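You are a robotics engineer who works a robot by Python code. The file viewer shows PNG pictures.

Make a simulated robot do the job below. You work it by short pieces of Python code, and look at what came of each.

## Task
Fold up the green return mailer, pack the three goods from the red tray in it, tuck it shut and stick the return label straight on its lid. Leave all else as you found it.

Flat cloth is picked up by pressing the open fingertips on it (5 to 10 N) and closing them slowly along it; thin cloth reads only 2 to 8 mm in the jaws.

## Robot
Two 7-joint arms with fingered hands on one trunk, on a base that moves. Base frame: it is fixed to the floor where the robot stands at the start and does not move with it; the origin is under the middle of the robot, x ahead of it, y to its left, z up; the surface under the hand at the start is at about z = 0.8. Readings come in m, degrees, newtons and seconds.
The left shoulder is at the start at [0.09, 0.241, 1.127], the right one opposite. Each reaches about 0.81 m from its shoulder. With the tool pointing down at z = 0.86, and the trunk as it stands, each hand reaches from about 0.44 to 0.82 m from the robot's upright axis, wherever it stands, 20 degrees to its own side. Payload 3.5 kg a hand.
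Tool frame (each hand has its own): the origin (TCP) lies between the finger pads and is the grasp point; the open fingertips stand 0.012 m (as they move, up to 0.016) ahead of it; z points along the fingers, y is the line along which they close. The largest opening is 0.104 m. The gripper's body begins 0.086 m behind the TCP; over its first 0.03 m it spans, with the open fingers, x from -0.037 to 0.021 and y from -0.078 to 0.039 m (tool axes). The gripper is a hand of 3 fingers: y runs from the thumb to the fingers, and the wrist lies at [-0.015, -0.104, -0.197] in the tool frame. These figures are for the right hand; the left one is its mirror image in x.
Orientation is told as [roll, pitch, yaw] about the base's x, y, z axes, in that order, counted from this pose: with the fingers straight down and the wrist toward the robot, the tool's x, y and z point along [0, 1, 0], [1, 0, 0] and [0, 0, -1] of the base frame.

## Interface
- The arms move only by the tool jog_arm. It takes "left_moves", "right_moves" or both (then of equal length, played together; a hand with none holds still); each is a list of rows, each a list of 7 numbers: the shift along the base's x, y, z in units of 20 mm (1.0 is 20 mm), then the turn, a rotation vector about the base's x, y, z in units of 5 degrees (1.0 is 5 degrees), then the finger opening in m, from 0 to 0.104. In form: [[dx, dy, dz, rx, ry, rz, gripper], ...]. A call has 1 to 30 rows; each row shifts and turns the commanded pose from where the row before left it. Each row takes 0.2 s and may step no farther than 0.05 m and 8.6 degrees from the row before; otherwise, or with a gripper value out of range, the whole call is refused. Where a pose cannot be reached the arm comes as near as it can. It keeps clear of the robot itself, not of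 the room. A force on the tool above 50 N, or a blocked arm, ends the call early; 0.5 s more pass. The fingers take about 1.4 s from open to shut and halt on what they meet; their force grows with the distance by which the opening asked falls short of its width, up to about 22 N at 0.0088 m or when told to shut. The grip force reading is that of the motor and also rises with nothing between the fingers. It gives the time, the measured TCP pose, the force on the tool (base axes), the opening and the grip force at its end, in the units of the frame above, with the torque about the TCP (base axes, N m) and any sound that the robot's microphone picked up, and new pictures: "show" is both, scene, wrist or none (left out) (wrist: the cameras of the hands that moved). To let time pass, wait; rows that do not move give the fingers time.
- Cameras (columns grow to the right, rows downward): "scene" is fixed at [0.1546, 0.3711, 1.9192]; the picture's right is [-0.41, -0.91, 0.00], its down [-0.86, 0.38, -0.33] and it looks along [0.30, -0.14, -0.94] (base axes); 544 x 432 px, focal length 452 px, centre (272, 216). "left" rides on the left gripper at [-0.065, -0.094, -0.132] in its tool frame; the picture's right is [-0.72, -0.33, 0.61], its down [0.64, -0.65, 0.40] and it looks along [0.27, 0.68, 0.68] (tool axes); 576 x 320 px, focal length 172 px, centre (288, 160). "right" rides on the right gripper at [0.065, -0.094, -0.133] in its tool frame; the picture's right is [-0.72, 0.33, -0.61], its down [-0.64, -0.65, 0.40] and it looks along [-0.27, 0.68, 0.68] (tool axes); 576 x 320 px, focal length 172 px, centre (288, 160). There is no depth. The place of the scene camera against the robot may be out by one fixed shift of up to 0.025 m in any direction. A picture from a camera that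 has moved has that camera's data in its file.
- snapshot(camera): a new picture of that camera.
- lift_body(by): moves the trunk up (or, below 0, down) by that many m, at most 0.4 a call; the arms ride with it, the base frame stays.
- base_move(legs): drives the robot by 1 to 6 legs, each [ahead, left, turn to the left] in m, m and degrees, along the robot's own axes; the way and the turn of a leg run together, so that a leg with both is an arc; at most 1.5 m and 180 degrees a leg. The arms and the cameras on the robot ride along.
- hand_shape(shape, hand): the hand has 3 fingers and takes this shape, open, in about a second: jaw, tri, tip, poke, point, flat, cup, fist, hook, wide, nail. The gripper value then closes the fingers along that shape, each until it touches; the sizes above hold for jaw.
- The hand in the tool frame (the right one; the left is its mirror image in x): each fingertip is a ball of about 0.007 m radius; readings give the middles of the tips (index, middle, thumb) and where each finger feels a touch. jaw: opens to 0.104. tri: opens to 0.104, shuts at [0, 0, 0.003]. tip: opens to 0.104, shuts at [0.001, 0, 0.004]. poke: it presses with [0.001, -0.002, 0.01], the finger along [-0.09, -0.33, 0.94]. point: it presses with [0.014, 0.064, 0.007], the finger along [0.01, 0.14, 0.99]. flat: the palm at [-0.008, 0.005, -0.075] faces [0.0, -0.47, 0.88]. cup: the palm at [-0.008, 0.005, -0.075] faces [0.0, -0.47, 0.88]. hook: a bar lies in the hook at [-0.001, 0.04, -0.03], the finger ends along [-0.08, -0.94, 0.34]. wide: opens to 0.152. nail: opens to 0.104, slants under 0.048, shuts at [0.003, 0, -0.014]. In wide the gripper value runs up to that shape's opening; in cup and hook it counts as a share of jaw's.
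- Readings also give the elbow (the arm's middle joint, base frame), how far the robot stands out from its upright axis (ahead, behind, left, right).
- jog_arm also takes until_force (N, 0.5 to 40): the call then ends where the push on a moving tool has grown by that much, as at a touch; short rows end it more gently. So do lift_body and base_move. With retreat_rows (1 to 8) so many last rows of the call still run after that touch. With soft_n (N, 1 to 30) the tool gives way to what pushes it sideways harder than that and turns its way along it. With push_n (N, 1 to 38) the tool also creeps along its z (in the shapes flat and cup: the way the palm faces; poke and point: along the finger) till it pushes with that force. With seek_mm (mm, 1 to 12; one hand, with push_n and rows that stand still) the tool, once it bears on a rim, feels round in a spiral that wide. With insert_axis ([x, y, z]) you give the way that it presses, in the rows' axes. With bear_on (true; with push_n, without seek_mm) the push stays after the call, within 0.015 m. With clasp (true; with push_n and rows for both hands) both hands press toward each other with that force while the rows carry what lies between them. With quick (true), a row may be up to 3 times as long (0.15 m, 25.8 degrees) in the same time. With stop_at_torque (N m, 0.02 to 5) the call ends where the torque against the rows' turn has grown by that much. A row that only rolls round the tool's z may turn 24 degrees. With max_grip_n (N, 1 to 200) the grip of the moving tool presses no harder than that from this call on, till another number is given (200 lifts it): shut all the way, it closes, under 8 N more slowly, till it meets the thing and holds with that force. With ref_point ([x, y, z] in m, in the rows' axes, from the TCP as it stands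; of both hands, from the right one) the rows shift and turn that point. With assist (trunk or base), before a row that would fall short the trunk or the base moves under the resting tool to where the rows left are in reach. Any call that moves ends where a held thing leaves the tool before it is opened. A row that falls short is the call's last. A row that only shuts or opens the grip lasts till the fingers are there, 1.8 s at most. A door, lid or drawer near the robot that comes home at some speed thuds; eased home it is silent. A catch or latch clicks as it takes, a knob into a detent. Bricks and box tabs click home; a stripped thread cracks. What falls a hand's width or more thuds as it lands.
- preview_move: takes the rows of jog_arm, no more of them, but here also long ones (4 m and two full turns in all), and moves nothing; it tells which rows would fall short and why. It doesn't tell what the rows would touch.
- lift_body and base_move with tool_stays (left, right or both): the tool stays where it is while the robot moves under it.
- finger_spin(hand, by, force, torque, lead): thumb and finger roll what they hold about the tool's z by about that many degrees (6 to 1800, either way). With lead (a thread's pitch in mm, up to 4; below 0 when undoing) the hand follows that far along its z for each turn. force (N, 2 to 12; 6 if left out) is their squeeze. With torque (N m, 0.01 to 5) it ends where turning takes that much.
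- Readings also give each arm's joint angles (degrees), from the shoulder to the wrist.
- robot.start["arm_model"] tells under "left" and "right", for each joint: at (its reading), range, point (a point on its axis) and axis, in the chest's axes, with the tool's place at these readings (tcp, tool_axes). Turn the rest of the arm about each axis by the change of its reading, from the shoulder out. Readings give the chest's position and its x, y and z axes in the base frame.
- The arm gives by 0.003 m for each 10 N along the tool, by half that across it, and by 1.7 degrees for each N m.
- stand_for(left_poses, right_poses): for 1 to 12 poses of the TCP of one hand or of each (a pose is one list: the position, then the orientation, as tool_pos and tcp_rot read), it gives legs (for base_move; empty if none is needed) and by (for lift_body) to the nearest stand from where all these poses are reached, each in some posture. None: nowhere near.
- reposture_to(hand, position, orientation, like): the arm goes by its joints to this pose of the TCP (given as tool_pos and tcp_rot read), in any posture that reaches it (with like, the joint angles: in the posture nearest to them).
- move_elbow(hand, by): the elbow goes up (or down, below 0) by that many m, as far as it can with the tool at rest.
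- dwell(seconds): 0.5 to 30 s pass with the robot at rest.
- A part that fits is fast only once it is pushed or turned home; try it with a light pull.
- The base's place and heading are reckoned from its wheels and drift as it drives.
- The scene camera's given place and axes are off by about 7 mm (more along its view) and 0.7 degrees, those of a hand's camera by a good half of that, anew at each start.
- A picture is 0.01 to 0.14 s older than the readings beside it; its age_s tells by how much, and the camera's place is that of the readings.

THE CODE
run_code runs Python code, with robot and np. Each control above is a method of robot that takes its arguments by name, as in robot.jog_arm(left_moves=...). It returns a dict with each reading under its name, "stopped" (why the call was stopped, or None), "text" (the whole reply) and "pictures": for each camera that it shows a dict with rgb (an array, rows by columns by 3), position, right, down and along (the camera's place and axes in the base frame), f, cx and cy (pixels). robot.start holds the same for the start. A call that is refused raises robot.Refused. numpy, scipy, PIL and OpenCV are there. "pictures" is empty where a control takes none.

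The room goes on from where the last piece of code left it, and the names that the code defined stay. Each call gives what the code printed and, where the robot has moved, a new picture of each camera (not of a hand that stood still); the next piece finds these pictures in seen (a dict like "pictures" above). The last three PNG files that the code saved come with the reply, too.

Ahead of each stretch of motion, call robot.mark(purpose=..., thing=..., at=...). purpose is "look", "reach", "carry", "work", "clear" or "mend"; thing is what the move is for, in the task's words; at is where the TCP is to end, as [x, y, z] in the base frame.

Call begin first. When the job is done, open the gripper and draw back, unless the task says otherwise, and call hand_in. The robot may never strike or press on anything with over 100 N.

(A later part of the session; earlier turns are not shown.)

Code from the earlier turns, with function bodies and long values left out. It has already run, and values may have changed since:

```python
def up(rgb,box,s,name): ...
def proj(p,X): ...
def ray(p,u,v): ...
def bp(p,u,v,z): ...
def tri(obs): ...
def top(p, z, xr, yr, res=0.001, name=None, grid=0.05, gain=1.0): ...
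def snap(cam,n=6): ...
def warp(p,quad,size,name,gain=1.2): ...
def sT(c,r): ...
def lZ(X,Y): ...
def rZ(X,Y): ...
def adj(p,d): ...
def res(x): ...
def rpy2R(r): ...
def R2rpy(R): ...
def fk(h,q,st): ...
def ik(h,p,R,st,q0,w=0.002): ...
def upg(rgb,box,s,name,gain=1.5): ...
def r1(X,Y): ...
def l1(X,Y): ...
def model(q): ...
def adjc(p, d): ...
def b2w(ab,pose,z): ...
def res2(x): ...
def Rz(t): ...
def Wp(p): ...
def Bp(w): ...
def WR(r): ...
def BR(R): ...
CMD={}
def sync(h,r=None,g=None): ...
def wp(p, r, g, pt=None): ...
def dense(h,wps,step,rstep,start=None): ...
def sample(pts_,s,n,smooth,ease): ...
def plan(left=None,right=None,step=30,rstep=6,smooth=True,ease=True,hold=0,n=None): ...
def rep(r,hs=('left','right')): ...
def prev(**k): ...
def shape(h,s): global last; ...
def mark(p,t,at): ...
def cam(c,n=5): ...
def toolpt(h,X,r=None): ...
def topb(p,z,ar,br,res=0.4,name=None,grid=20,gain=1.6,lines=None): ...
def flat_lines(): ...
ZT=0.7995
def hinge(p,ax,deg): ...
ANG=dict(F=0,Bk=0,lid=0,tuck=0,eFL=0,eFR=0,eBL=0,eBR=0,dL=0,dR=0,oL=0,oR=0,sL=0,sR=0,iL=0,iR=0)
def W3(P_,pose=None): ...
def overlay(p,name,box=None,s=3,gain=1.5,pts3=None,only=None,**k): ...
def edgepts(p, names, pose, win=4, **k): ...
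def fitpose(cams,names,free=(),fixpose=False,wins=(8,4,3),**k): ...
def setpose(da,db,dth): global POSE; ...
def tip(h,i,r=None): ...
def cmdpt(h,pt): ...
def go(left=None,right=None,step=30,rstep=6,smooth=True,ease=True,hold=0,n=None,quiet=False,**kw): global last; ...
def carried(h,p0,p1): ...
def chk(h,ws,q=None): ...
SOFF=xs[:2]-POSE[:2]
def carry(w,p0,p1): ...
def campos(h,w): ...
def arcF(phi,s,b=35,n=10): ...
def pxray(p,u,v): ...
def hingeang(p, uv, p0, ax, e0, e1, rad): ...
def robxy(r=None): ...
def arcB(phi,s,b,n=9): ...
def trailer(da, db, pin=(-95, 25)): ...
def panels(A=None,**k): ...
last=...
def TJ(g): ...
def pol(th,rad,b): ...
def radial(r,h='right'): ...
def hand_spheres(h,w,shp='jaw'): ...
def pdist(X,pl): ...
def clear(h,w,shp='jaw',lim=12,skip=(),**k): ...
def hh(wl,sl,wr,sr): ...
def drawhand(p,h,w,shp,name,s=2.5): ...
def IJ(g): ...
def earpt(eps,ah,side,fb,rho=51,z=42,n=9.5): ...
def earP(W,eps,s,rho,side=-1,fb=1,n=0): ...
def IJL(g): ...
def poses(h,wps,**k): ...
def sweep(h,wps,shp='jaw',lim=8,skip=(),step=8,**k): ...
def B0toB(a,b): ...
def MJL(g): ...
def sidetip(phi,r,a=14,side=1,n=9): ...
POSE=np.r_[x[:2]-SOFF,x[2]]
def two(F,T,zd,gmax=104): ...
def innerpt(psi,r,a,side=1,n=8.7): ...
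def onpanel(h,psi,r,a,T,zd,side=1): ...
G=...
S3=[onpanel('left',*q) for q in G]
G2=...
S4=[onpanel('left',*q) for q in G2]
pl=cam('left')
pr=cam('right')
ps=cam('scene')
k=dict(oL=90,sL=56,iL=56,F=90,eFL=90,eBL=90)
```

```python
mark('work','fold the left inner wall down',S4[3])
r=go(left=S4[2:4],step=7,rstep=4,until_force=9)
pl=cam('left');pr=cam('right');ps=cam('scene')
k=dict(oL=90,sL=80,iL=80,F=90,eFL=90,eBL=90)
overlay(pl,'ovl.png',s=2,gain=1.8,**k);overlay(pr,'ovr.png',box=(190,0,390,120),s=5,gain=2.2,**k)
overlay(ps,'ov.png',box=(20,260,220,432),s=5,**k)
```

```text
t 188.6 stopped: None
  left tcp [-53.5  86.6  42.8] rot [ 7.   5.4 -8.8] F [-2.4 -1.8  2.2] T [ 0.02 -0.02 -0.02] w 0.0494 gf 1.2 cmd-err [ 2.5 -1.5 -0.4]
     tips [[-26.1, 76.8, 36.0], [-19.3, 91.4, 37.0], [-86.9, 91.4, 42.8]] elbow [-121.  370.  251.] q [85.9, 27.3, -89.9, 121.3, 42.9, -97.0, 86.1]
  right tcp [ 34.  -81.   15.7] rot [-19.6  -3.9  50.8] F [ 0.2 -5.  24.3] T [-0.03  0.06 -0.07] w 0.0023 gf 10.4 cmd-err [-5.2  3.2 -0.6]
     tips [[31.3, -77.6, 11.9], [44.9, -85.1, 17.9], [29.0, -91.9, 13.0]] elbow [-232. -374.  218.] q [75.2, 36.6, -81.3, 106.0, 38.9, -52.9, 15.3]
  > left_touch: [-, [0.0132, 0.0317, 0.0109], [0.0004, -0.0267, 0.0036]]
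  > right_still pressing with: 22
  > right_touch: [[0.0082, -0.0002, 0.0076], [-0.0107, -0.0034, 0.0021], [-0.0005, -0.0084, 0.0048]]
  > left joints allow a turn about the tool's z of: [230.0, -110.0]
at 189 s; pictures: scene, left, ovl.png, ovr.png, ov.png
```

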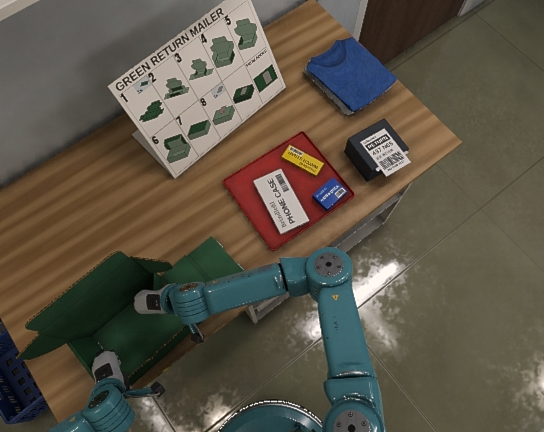

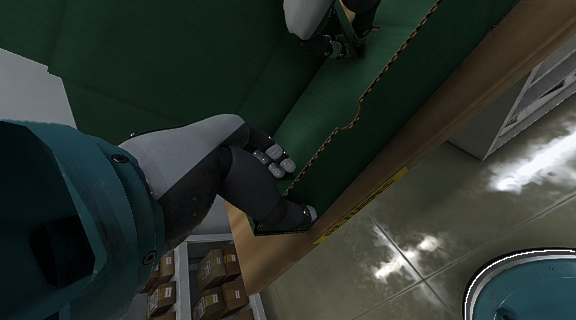

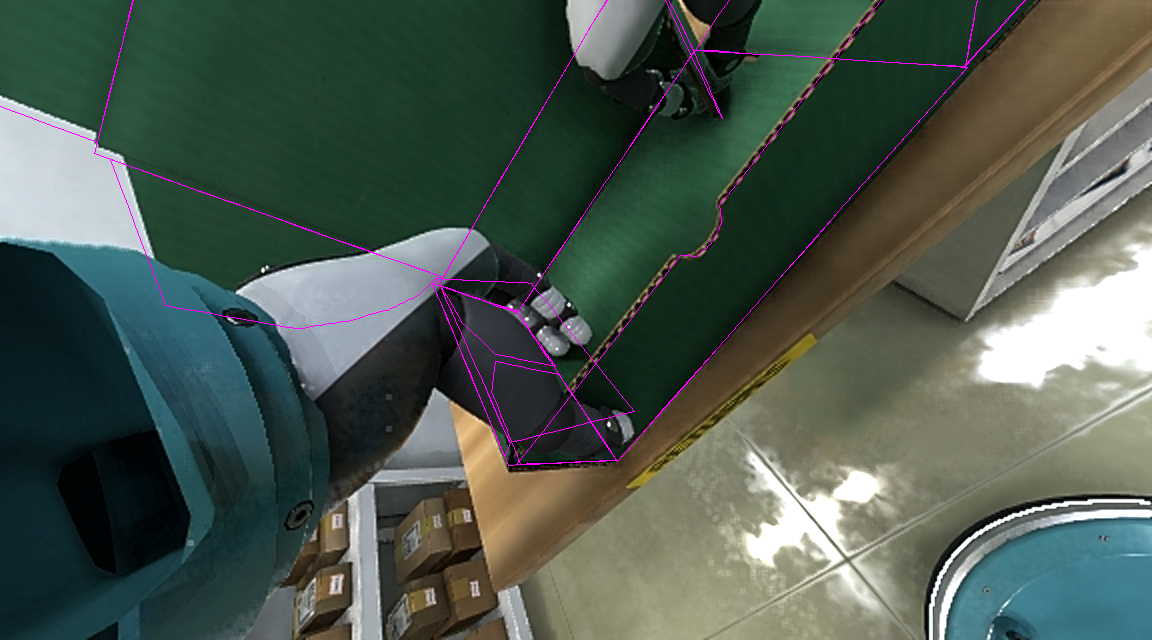

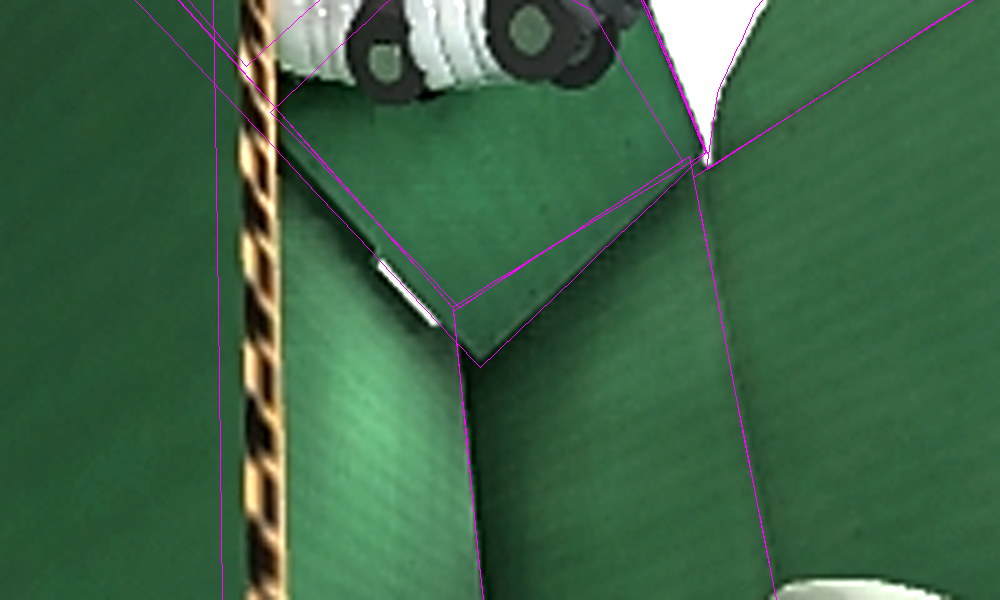

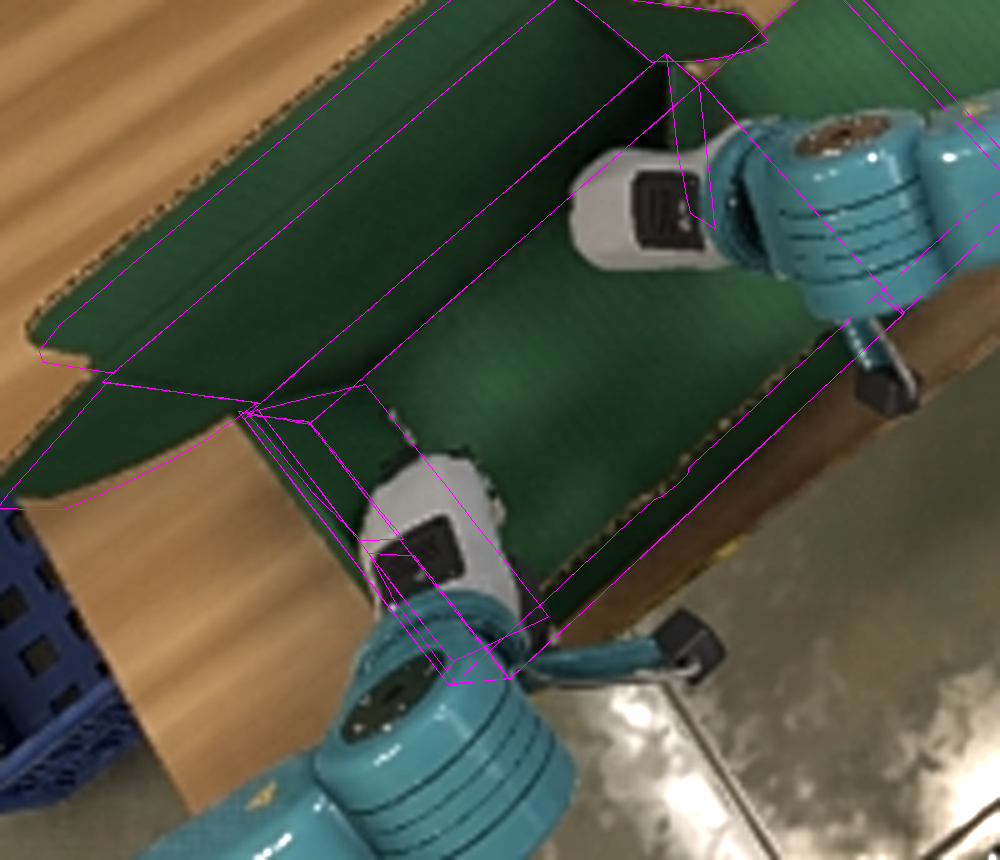

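```python
w=onpanel('left',180,52,-17,(-86.5,98,38),(0,0.15,-0.9));w[0]=w[0]+Rz(POSE[2])@np.array([0,0.004,0])
mark('work','press the left inner wall out against the ears',w)
r=go(left=[w],step=3.5,rstep=3,until_force=9)
pl=cam('left');pr=cam('right');ps=cam('scene')
k=dict(oL=90,sL=90,iL=90,F=90,eFL=90,eBL=90)
overlay(pl,'ovl.png',s=2,gain=1.8,**k);upg(pr['rgb'],(190,0,390,120),5,'r.png',2.2)
overlay(ps,'ov.png',box=(20,260,220,432),s=5,**k)
```

```text
t 189.8 stopped: None
  left tcp [-52.5  97.7  38.8] rot [ 9.1  7.7 -4.9] F [-0.  -6.8  2.8] T [-0.11 -0.04 -0.26] w 0.0552 gf 0.1 cmd-err [ 1.6  0.9 -2.2]
     tips [[-18.8, 89.5, 28.5], [-18.3, 105.2, 32.7], [-88.3, 101.0, 40.8]] elbow [-117.  367.  251.] q [85.6, 27.0, -89.5, 119.2, 45.1, -99.6, 86.8]
  right tcp [ 33.9 -81.   15.7] rot [-19.5  -3.9  51. ] F [-0.  -3.1 24.7] T [ 0.01  0.07 -0.07] w 0.0023 gf 10.7 cmd-err [-5.1  3.1 -0.6]
     tips [[31.2, -77.6, 11.9], [44.8, -85.0, 17.8], [28.9, -91.9, 13.0]] elbow [-232. -374.  218.] q [75.1, 36.6, -81.3, 106.0, 39.0, -52.9, 15.3]
  > left_touch: [-, [0.0139, 0.0333, 0.0114], -]
  > right_still pressing with: 22
  > right_touch: [[0.0079, -0.0001, 0.0069], [-0.011, -0.0031, 0.0018], [-0.0008, -0.0078, 0.0048]]
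  > left joints allow a turn about the tool's z of: [230.0, -100.0]
at 190 s; pictures: scene, left, ovl.png, r.png, ov.png
```

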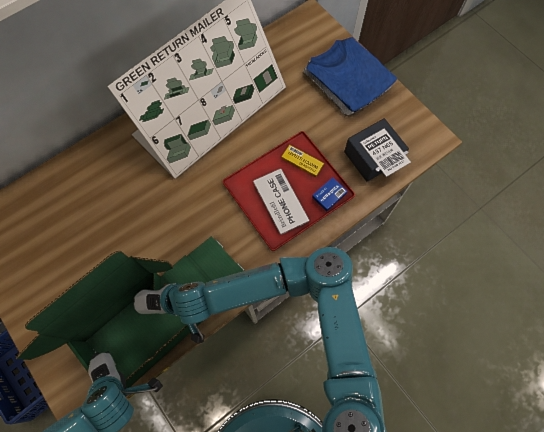

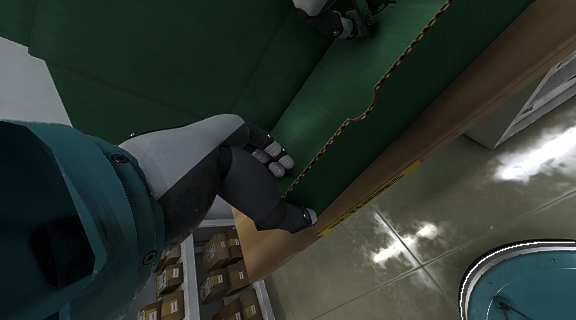

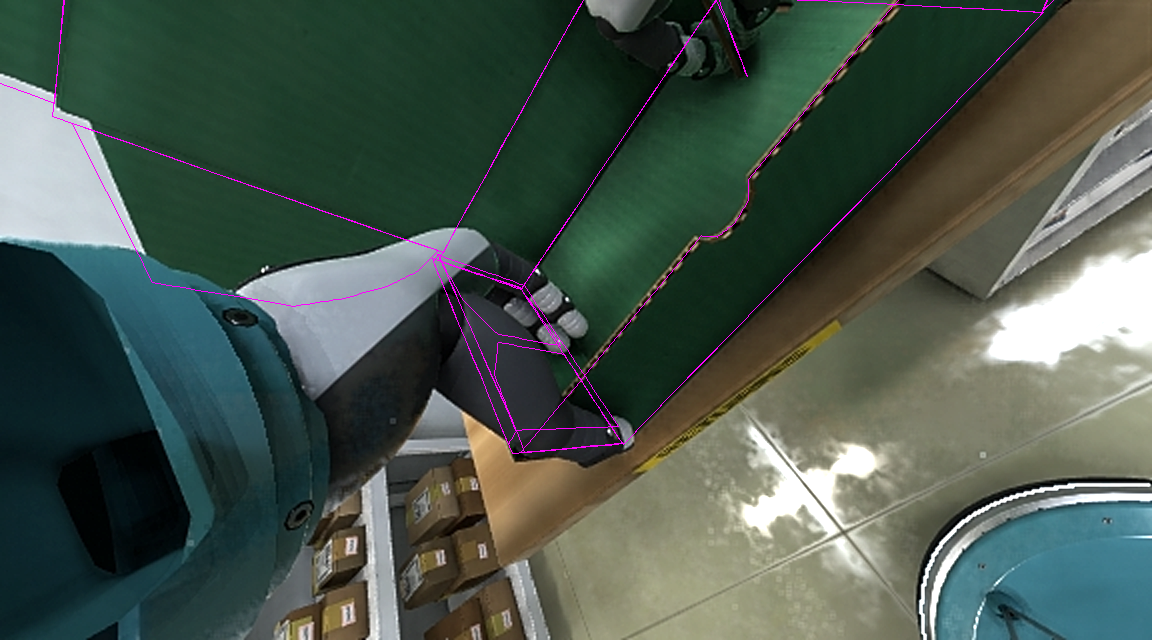

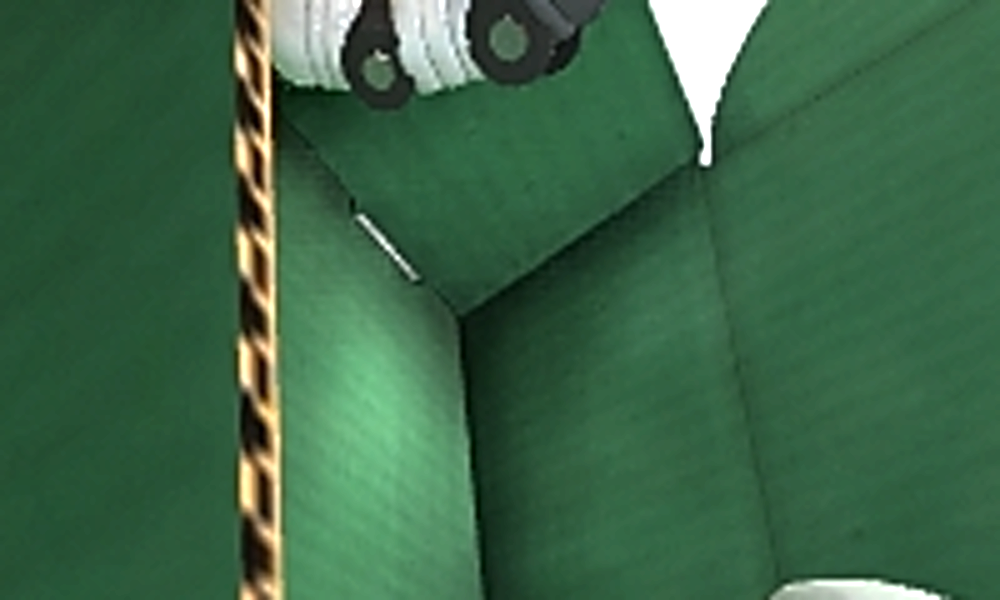

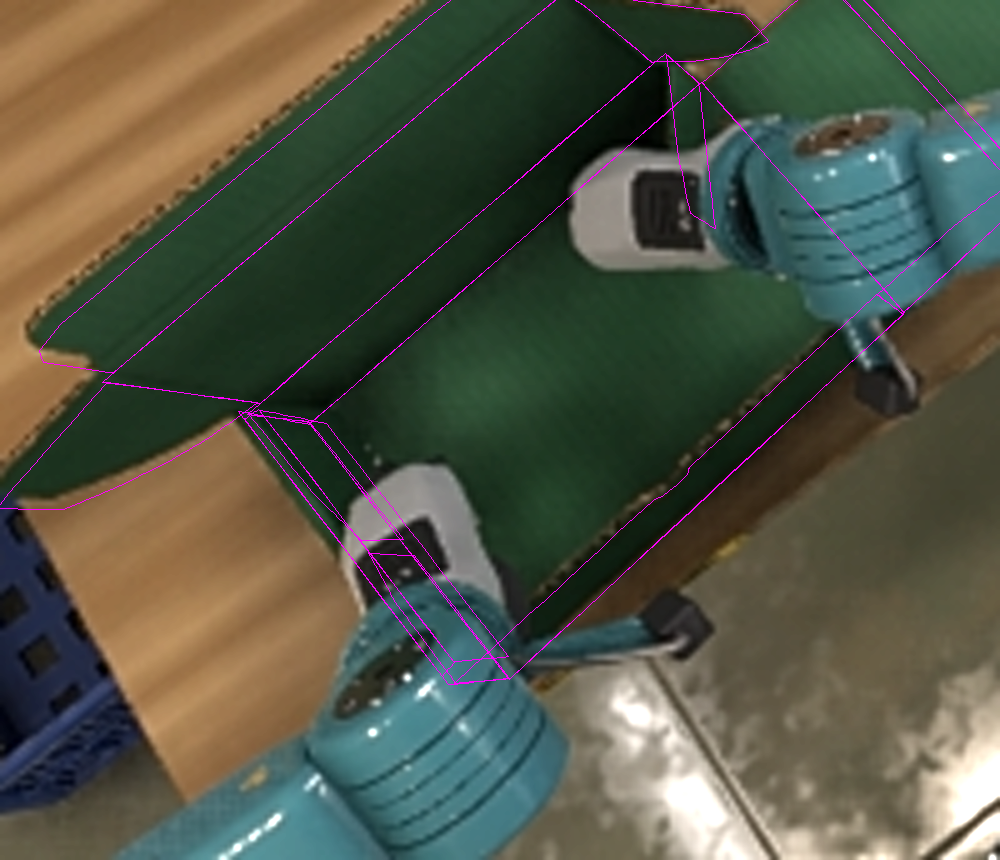

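```python
def shiftw(w,d,g=None): return [w[0]+Rz(POSE[2])@np.array(d,float)/1000,w[1],w[2] if g is None else g/1000]
w=shiftw(CMD['left'],(0,7,-1))
mark('work','press the left tabs into their slots',w)
r=go(left=[w],n=4,until_force=9)
pl=cam('left');pr=cam('right');ps=cam('scene')
upg(pr['rgb'],(190,0,390,120),5,'r.png',2.2)
overlay(ps,'ov.png',box=(20,260,220,432),s=5,**k)
```

```text
t 191.0 stopped: None
  left tcp [-51.9 102.7  38.3] rot [ 8.9  7.4 -5.3] F [  0.  -10.5   3.6] T [-0.12 -0.19 -0.4 ] w 0.0554 gf 0.0 cmd-err [ 1.1  2.9 -2.7]
     tips [[-18.3, 94.2, 28.2], [-16.6, 110.6, 31.3], [-87.7, 106.2, 40.1]] elbow [-121.  375.  250.] q [85.4, 28.3, -89.6, 120.2, 44.7, -98.9, 86.2]
  right tcp [ 33.2 -79.7  15.5] rot [-19.3  -4.2  51.1] F [ 0.6  1.1 24. ] T [ 0.11  0.1  -0.04] w 0.0023 gf 9.7 cmd-err [-4.4  1.8 -0.4]
     tips [[30.9, -74.3, 12.7], [44.1, -83.7, 17.6], [28.2, -90.6, 12.7]] elbow [-234. -374.  216.] q [75.1, 36.5, -81.3, 106.1, 39.0, -52.7, 15.4]
  > left_touch: [-, [0.0148, 0.0345, 0.0114], -]
  > right_still pressing with: 22
  > right_touch: [[0.0085, 0.0013, 0.0084], [-0.011, -0.0014, 0.0019], [-0.0014, -0.0064, 0.004]]
  > left joints allow a turn about the tool's z of: [230.0, -100.0]
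at 191 s; pictures: scene, left, r.png, ov.png
```

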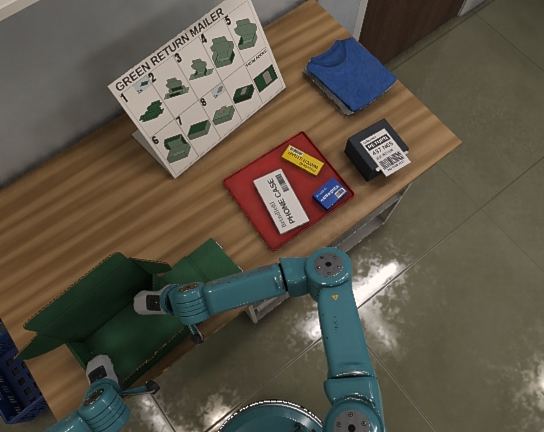

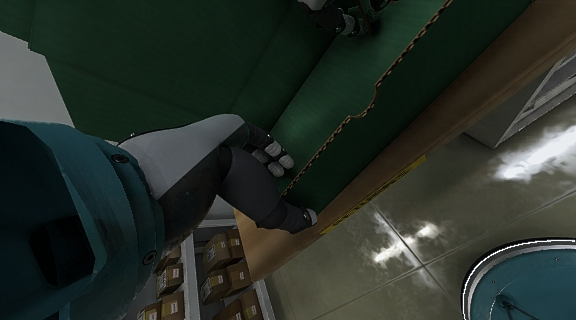

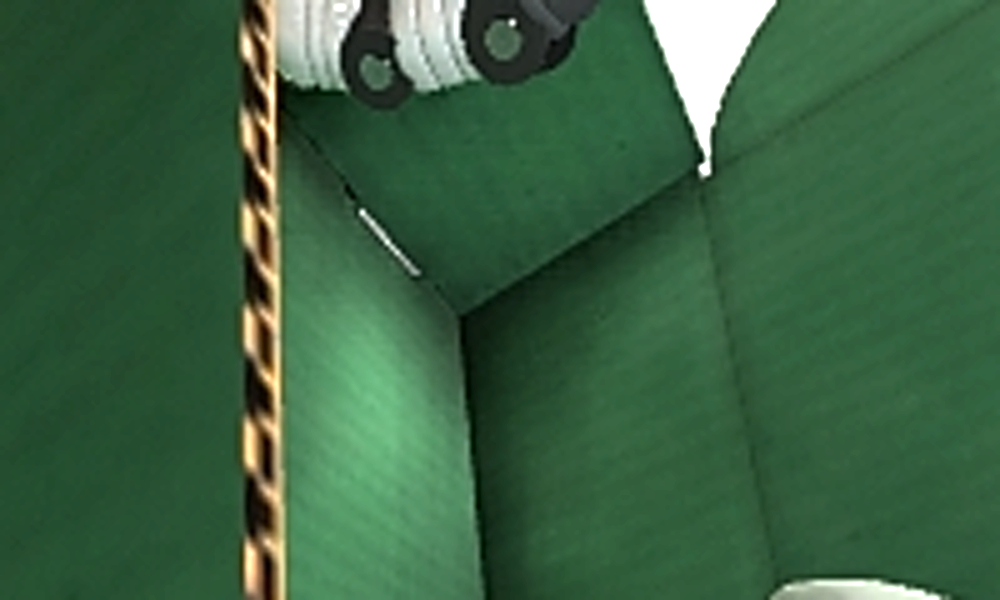

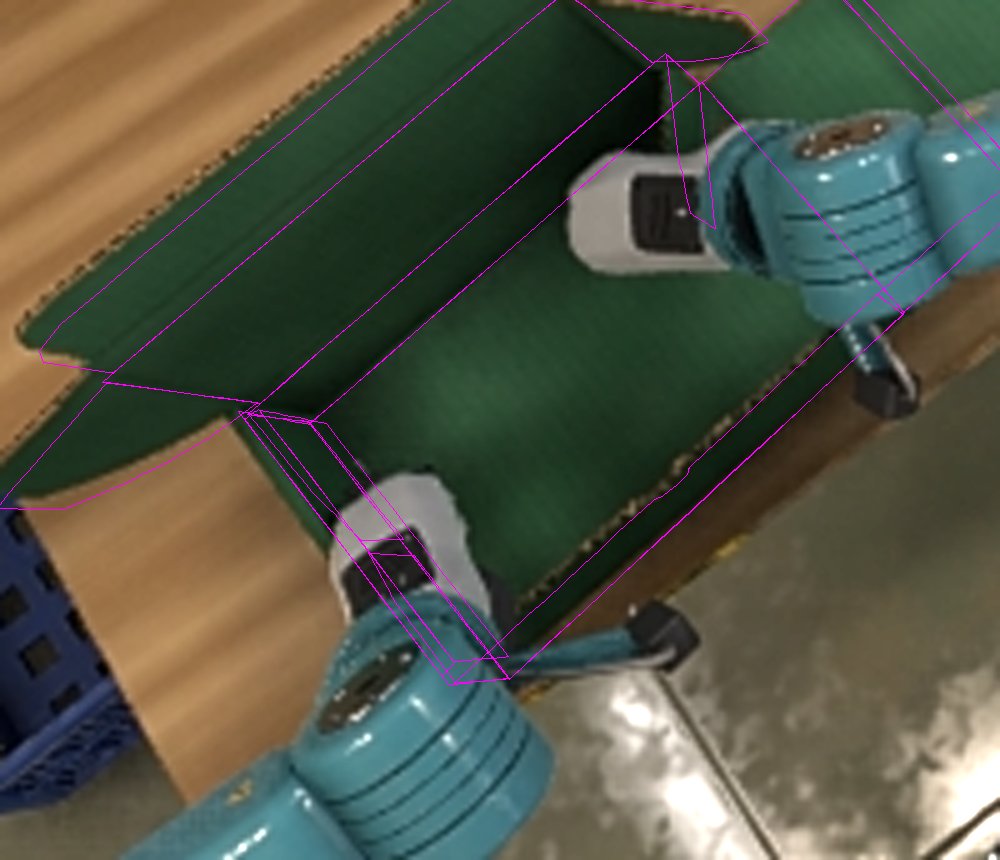

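```python
ANG.update(oL=90,sL=88,iL=88,F=90,eFL=90,eBL=90)
x=fitpose([ps],['lid','tuck','dL','dR','Bk','iR','oR'],free=('Bk','lid'),fixpose=False,wins=(8,4,3))
POSE=np.r_[x[:2]-SOFF,x[2]];ANG.update(Bk=float(x[3]),lid=float(x[4]))
overlay(pr,'ovr.png',box=(190,0,390,120),s=5,gain=2.2)
overlay(pl,'ovl.png',s=2,gain=1.8)
overlay(ps,'ov.png',box=(20,260,220,432),s=5)
for uv in ((282.6,63),(262,42),(273.5,55)):
    print([np.round(Bp(bp(pr,*uv,ZT+z/1000)),1) for z in(3,5)])
rep(last)
```

```text
n [86] rms 1.06 shift [1.4 2.9] turn -1.12 {'Bk': np.float64(100.6), 'lid': np.float64(-12.9)}
[array([ 77.5, 120.6,   3. ]), array([ 74. , 116.5,   5. ])]
[array([ 28.9, 115.3,   3. ]), array([ 26.3, 111.3,   5. ])]
[array([ 53.7, 115.5,   3. ]), array([ 50.6, 111.5,   5. ])]
t 191.0 stopped: None
  left tcp [-56.2  97.6  38.3] rot [ 8.9  7.4 -4.2] F [  0.2 -10.5   3.6] T [-0.12 -0.19 -0.4 ] w 0.0554 gf 0.0 cmd-err [ 1.   2.9 -2.7]
     tips [[-22.3, 89.8, 28.2], [-20.9, 106.3, 31.3], [-92.0, 100.5, 40.1]] elbow [-131.  368.  250.] q [85.4, 28.3, -89.6, 120.2, 44.7, -98.9, 86.2]
  right tcp [ 32.6 -83.   15.5] rot [-19.3  -4.2  52.2] F [ 0.6  1.1 24. ] T [ 0.11  0.1  -0.04] w 0.0023 gf 9.7 cmd-err [-4.5  1.7 -0.4]
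     tips [[30.1, -77.7, 12.7], [43.6, -86.8, 17.6], [27.8, -94.1, 12.7]] elbow [-229. -383.  216.] q [75.1, 36.5, -81.3, 106.1, 39.0, -52.7, 15.4]
  > left_touch: [-, [0.0148, 0.0345, 0.0114], -]
  > right_still pressing with: 22
  > right_touch: [[0.0085, 0.0013, 0.0084], [-0.011, -0.0014, 0.0019], [-0.0014, -0.0064, 0.004]]
  > left joints allow a turn about the tool's z of: [230.0, -100.0]
at 191 s; pictures: ovr.png, ovl.png, ov.png
```

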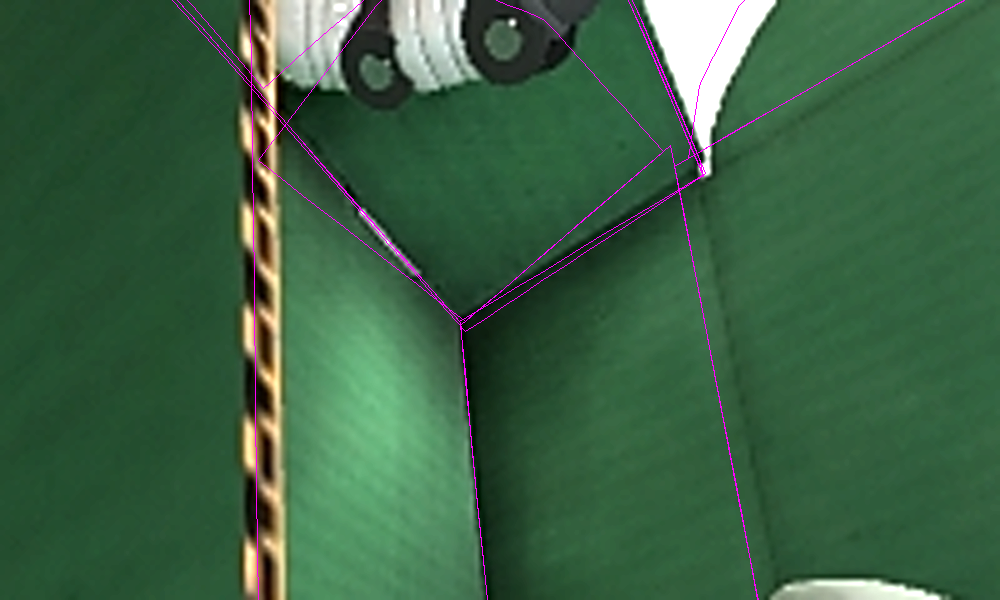

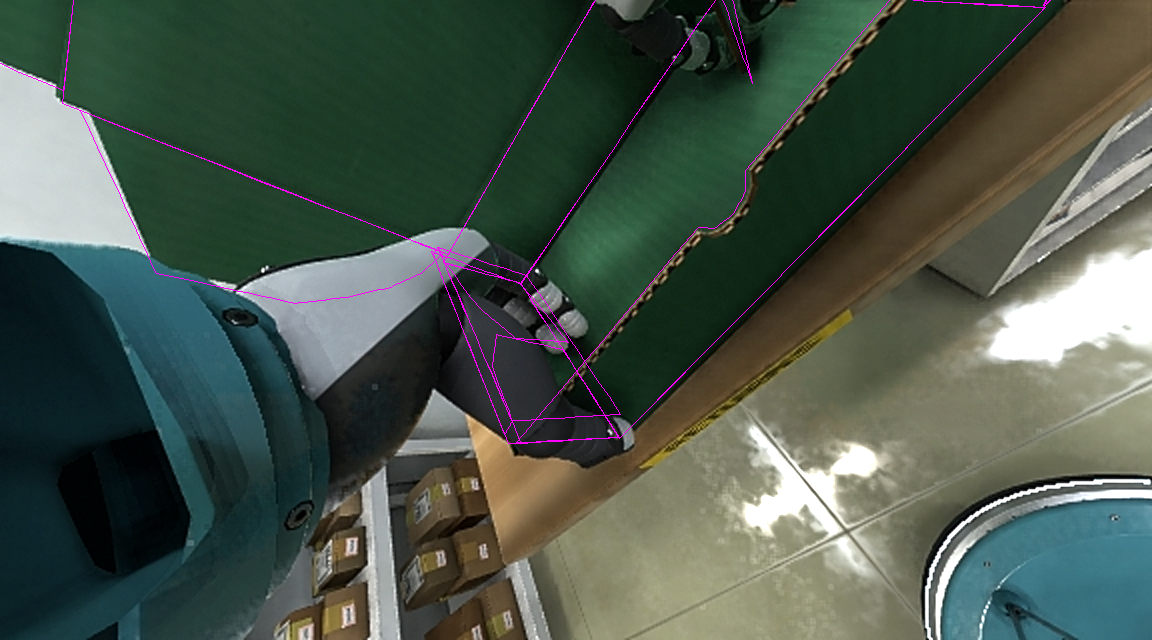

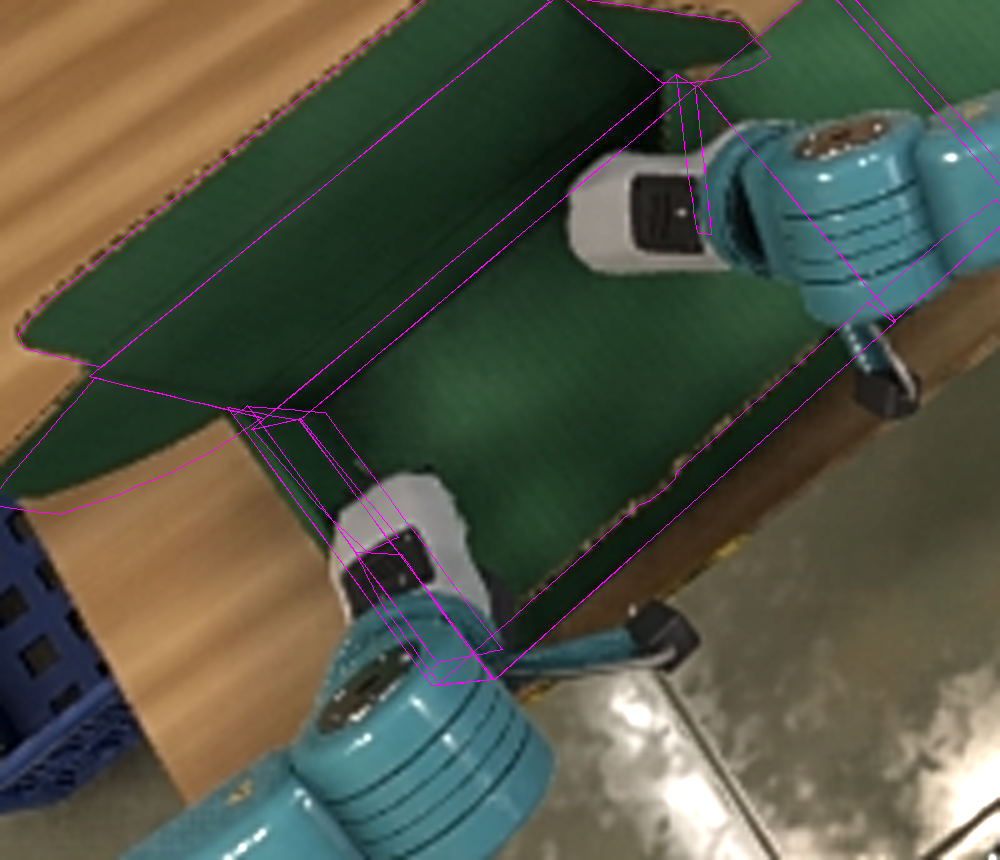

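```python
ANG.update(Bk=92,lid=0)
x=fitpose([ps],['lid','tuck','dL','dR','Bk','iR','oR'],free=('Bk',),fixpose=False,wins=(6,4,3))
POSE=np.r_[x[:2]-SOFF,x[2]];ANG.update(Bk=float(x[3]))
mt=Bp(np.array(last['left_tool_pos'])+rpy2R(last['left_tcp_rot'])@np.array(last['left_fingertips'][1]));print('middle tip',mt)
def onwall(h,a,b,z,T,zd,side=1):
    P=np.array([a,side*b,z],float);m=np.array([0,-side,0.]);F=P.copy();sx=-1 if h=='left' else 1
    for _ in range(4):
        w=two(F,T,zd);g=w[2]*1000
        tips=[Bp(w[0]+w[1]@np.array([sx*x,g/2+7,3.5])/1000) for x in(6,-11)]
        F=F-m*min((t-P)@m for t in tips)
    return w
bb=mt[1]-0.3
S5=[onwall('left',-18,bb,31,(-96,122,42),(0,0.12,-0.9)),onwall('left',-13,bb,30,(-72,156,38),(0,0.08,-0.9)),onwall('left',-6,bb,29,(-28,160,33),(0,0.03,-0.9)),onwall('left',-2,bb,28,(-2,142,28),(0.05,0,-0.9))]
chk('left',S5)
print(sweep('left',S5,skip=('iL','eFL','eBL')))
prev(left=S5,step=15,rstep=6)
```

```text
n [94] rms 0.78 shift [-0.1 -0.2] turn -0.23 {'Bk': np.float64(91.3)}
middle tip [-22.0670929  105.32964229  31.30601663]
left [-56. 108.  40.] [  7.   8. -19.] q [ 87.  36. -90. 124.  45. -87.  72.] err 0.0 elbow [-146.  403.  259.] wrist [-133.  124.  249.]
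left [-42. 126.  37.] [  4.   5. -45.] q [ 87.  47. -90. 122.  54. -63.  40.] err 0.0 elbow [-177.  456.  269.] wrist [-100.  188.  244.]
left [-17. 130.  34.] [  1.   4. -69.] q [ 84.  48. -85. 108.  79. -53.  -6.] err 0.0 elbow [-181.  459.  262.] wrist [-37. 220. 238.]
left [ -2. 123.  31.] [  3.   0. -90.] q [ 80.  44. -79.  98.  96. -56. -41.] err 0.0 elbow [-174.  444.  247.] wrist [  2. 227. 229.]
{'F': (2, 40, [-57.0, 100.0, 36.0]), 'oL': (1, 32, [-57.0, 100.0, 36.0]), 'sL': (1, 26, [-57.0, 100.0, 36.0])}
15 rows: every row is in reach
left fingertips at the last pose, as now bent (base frame): [[0.354, 0.704, 0.827], [0.37, 0.71, 0.827], [0.336, 0.774, 0.828]]
at 191 s; pictures: scene
```

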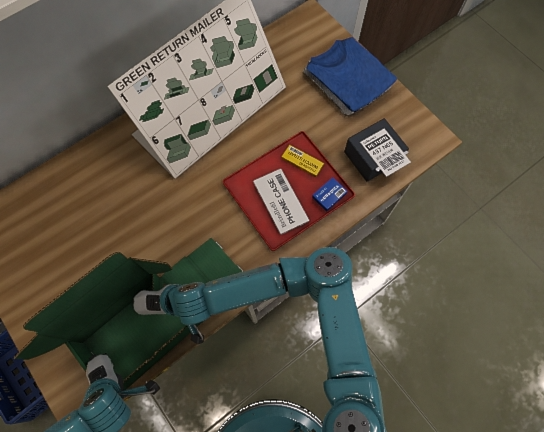

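```python
mark('work','squeeze the left double wall so the tabs drop in',S5[-1])
r=go(left=S5,step=15,rstep=6,quiet=None)
w=wp((-2,116.5,27),[3,0,-90],0,[0,0,3.5])
r=go(left=[w],n=2,hold=2,max_grip_n=200)
pl=cam('left');pr=cam('right');ps=cam('scene')
upg(pr['rgb'],(190,0,390,120),5,'r.png',2.2);upg(pl['rgb'],(150,60,450,300),3.5,'l.png',2.2)
overlay(ps,'ov.png',box=(20,260,220,432),s=5)
```

```text
t 194.6 stopped: None
  left tcp [ -3.3 124.6  30.8] rot [  3.2   0.2 -90. ] F [-0.4 -1.1 -1. ] T [0.02 0.   0.  ] w 0.0399 gf 12.1 cmd-err [ 1.1 -1.6  0.7]
     tips [[-9.1, 101.7, 26.2], [7.8, 93.3, 28.3], [-3.6, 140.5, 29.8]] elbow [-172.  445.  266.] q [86.0, 45.1, -87.4, 97.9, 99.0, -51.8, -41.5]
  > left_touch: [[-0.0053, 0.0182, 0.005], -, -]
  > right_still pressing with: 22
  > right_touch: [[0.0086, 0.0007, 0.0081], [-0.0111, -0.0022, 0.0015], [-0.0012, -0.0065, 0.0044]]
  > left joints allow a turn about the tool's z of: [150.0, -180.0]
t 196.2 stopped: None
  left tcp [ -3.5 122.5  31.3] rot [  2.7   0.6 -89.6] F [-0.7  7.1  4.5] T [ 0.   -0.02  0.03] w 0.0148 gf 21.4 cmd-err [ 1.3 -6.  -0.8]
     tips [[-8.0, 111.3, 28.1], [7.8, 109.6, 30.7], [-4.4, 130.5, 29.7]] elbow [-167.  444.  266.] q [86.1, 44.4, -87.3, 97.4, 99.0, -52.2, -40.7]
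  right tcp [ 32.6 -83.6  15.6] rot [-19.5  -4.1  52.3] F [ 0.7 -0.8 22.9] T [ 0.07  0.06 -0.07] w 0.0025 gf 9.8 cmd-err [-4.9  1.5 -0.5]
     tips [[30.1, -78.2, 12.8], [43.6, -87.3, 17.8], [27.8, -94.6, 12.9]] elbow [-228. -384.  216.] q [75.0, 36.6, -81.3, 105.9, 38.9, -52.6, 15.3]
  > left_mean force: [-3.12, 6.63, 3.93]
  > left_touch: [[-0.0051, 0.0061, 0.0025], [0.0114, 0.0077, 0.0011], [-0.0012, -0.0021, -0.0003]]
  > right_mean force: [0.62, -0.75, 23.38]
  > right_still pressing with: 22
  > right_touch: [[0.0079, 0.0004, 0.008], [-0.0112, -0.0021, 0.0019], [-0.0011, -0.0068, 0.0037]]
  > left joints allow a turn about the tool's z of: [150.0, -180.0]
at 196 s; pictures: scene, left, r.png, l.png, ov.png
```

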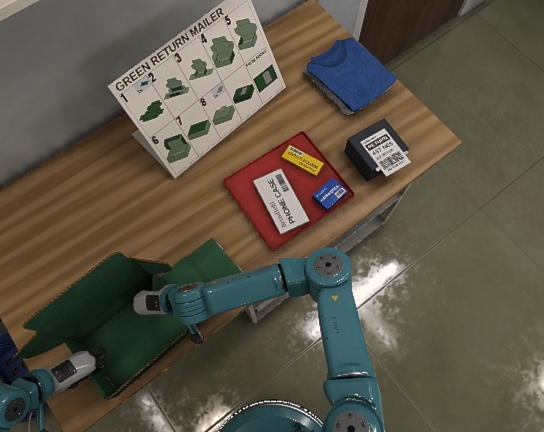

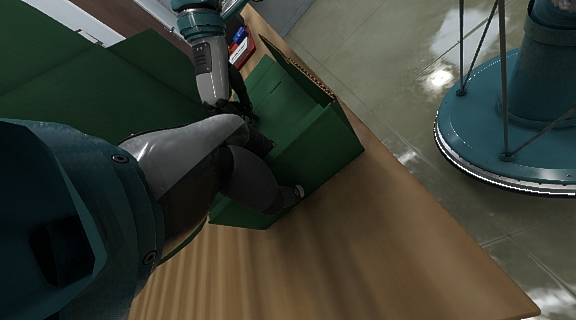

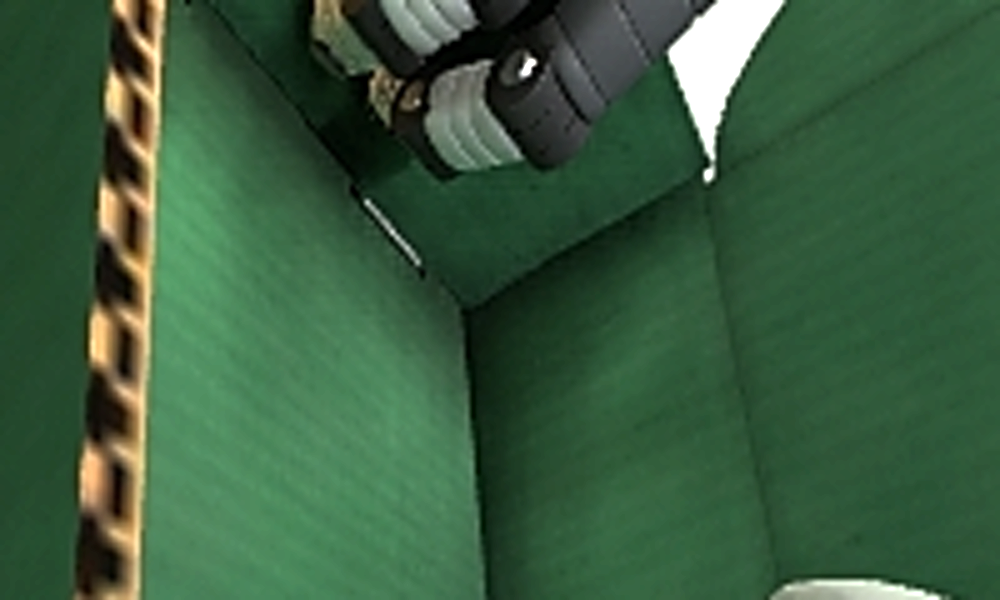

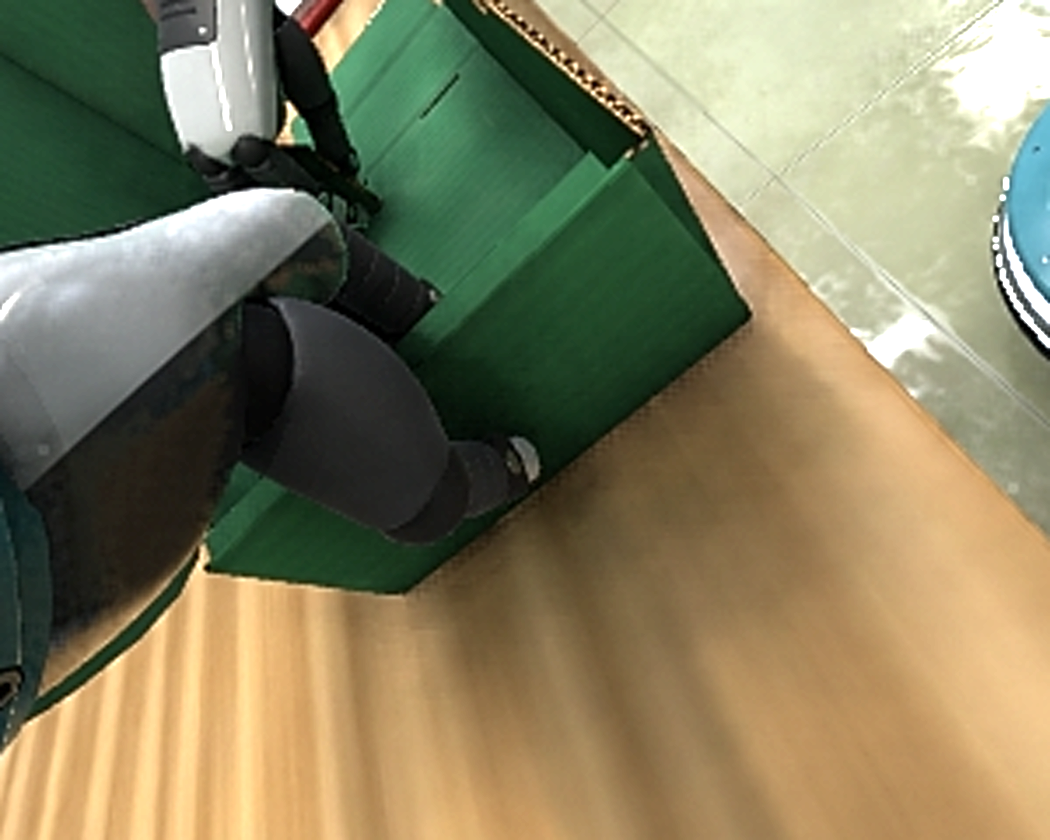

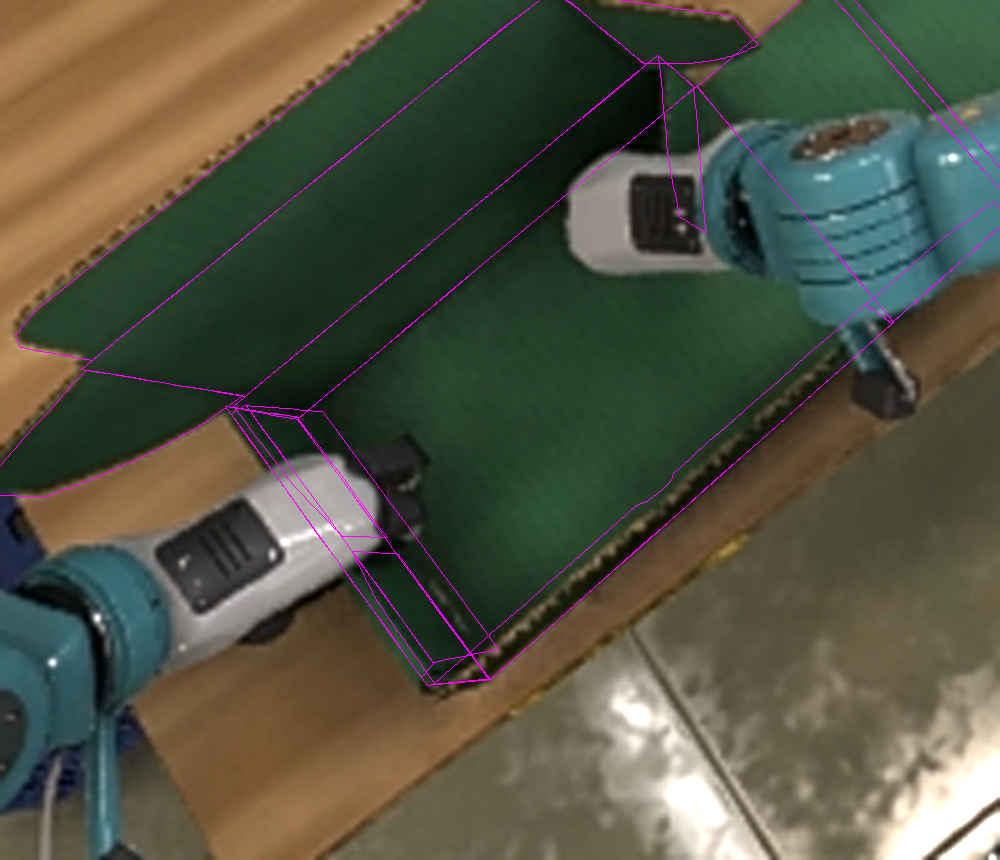

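```python
w=shiftw(CMD['left'],(0,4,-8))
mark('work','press the left tabs down into their slots',w)
r=go(left=[w],n=4,hold=1)
pl=cam('left');pr=cam('right')
upg(pr['rgb'],(190,0,390,120),5,'r.png',2.2);upg(pl['rgb'],(150,60,450,300),3.5,'l.png',2.2)
print(r.keys())
```

```text
t 197.3 stopped: None
  left tcp [ -2.3 123.   30.8] rot [  3.1   0.  -89.7] F [-0.7  3.2 14.3] T [-0.05  0.04  0.06] w 0.0147 gf 21.6 cmd-err [ 0.2 -2.5 -8.3]
     tips [[-7.5, 111.7, 27.3], [8.9, 110.1, 30.4], [-3.0, 130.5, 30.3]] elbow [-169.  449.  263.] q [85.6, 44.8, -87.0, 97.4, 99.1, -51.7, -41.4]
  right tcp [ 32.4 -83.7  15.6] rot [-19.4  -4.1  52.4] F [ 1.3 -0.  23. ] T [ 0.12  0.05 -0.05] w 0.0024 gf 10.2 cmd-err [-4.7  1.7 -0.5]
     tips [[30.1, -79.4, 11.4], [43.4, -87.5, 17.7], [27.7, -94.8, 12.9]] elbow [-228. -384.  216.] q [74.9, 36.5, -81.3, 105.8, 38.9, -52.4, 15.3]
  > left_touch: [[-0.0058, 0.0067, 0.0035], [0.0107, 0.0075, 0.0009], [-0.0012, -0.0017, 0.0003]]
  > right_still pressing with: 22
  > right_touch: [[0.0083, 0.0011, 0.0076], [-0.0114, -0.0012, 0.0018], [-0.0013, -0.0063, 0.0038]]
  > left joints allow a turn about the tool's z of: [150.0, -180.0]
dict_keys(['stopped', 'text', 'clock', 'left_tool_pos', 'left_tcp_rot', 'left_contact_force', 'left_torque', 'left_gripper_width', 'left_gripper_force', 'left_shape', 'left_fingertips', 'left_touch', 'left_joint angles', 'left_elbow', 'right_tool_pos', 'right_tcp_rot', 'right_contact_force', 'right_still pressing with', 'right_torque', 'right_gripper_width', 'right_gripper_force', 'right_shape', 'right_fingertips', 'right_touch', 'right_joint angles', 'right_elbow', "left joints allow a turn about the tool's z of", 'trunk travel left (down, up)', 'robot x, y, heading', 'stands out', 'chest position', 'chest axes', 'pictures'])
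at 197 s; pictures: scene, r.png, l.png
```

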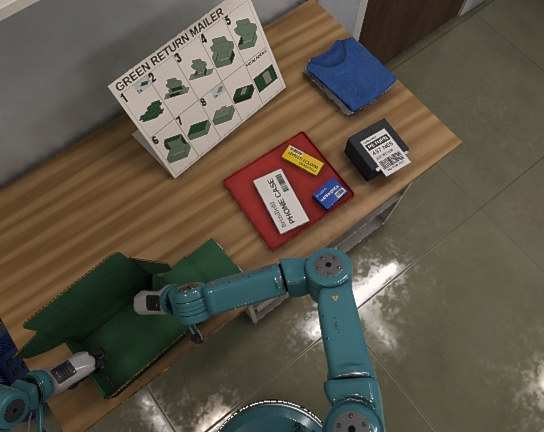

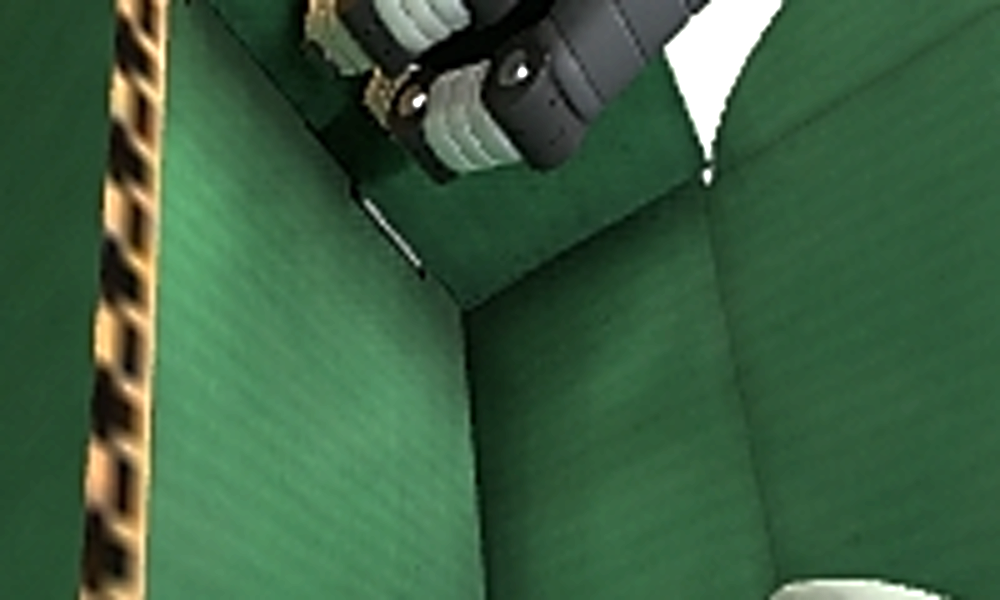

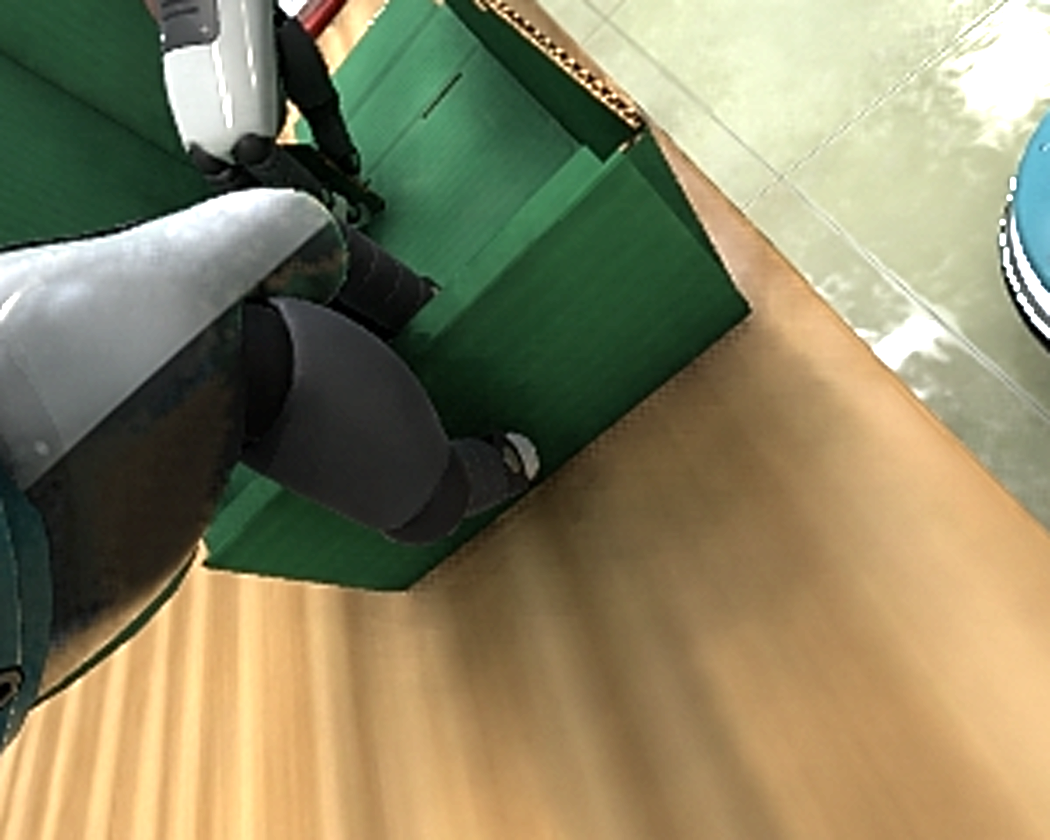

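```python
pl=cam('left',12);pr=cam('right',12);ps=cam('scene',12)
upg(pl['rgb'],(290,80,370,160),12,'l.png',2.4)
upg(pr['rgb'],(220,0,340,75),9,'r.png',2.6)
upg(ps['rgb'],(55,330,135,410),12,'s.png',2.2)
print(np.round(Bp(np.array(pl['position']))),np.round(Bp(np.array(pr['position']))))
```

```text
[-76. 221. 163.] [-109.  -96.  108.]
at 197 s; pictures: l.png, r.png, s.png
```

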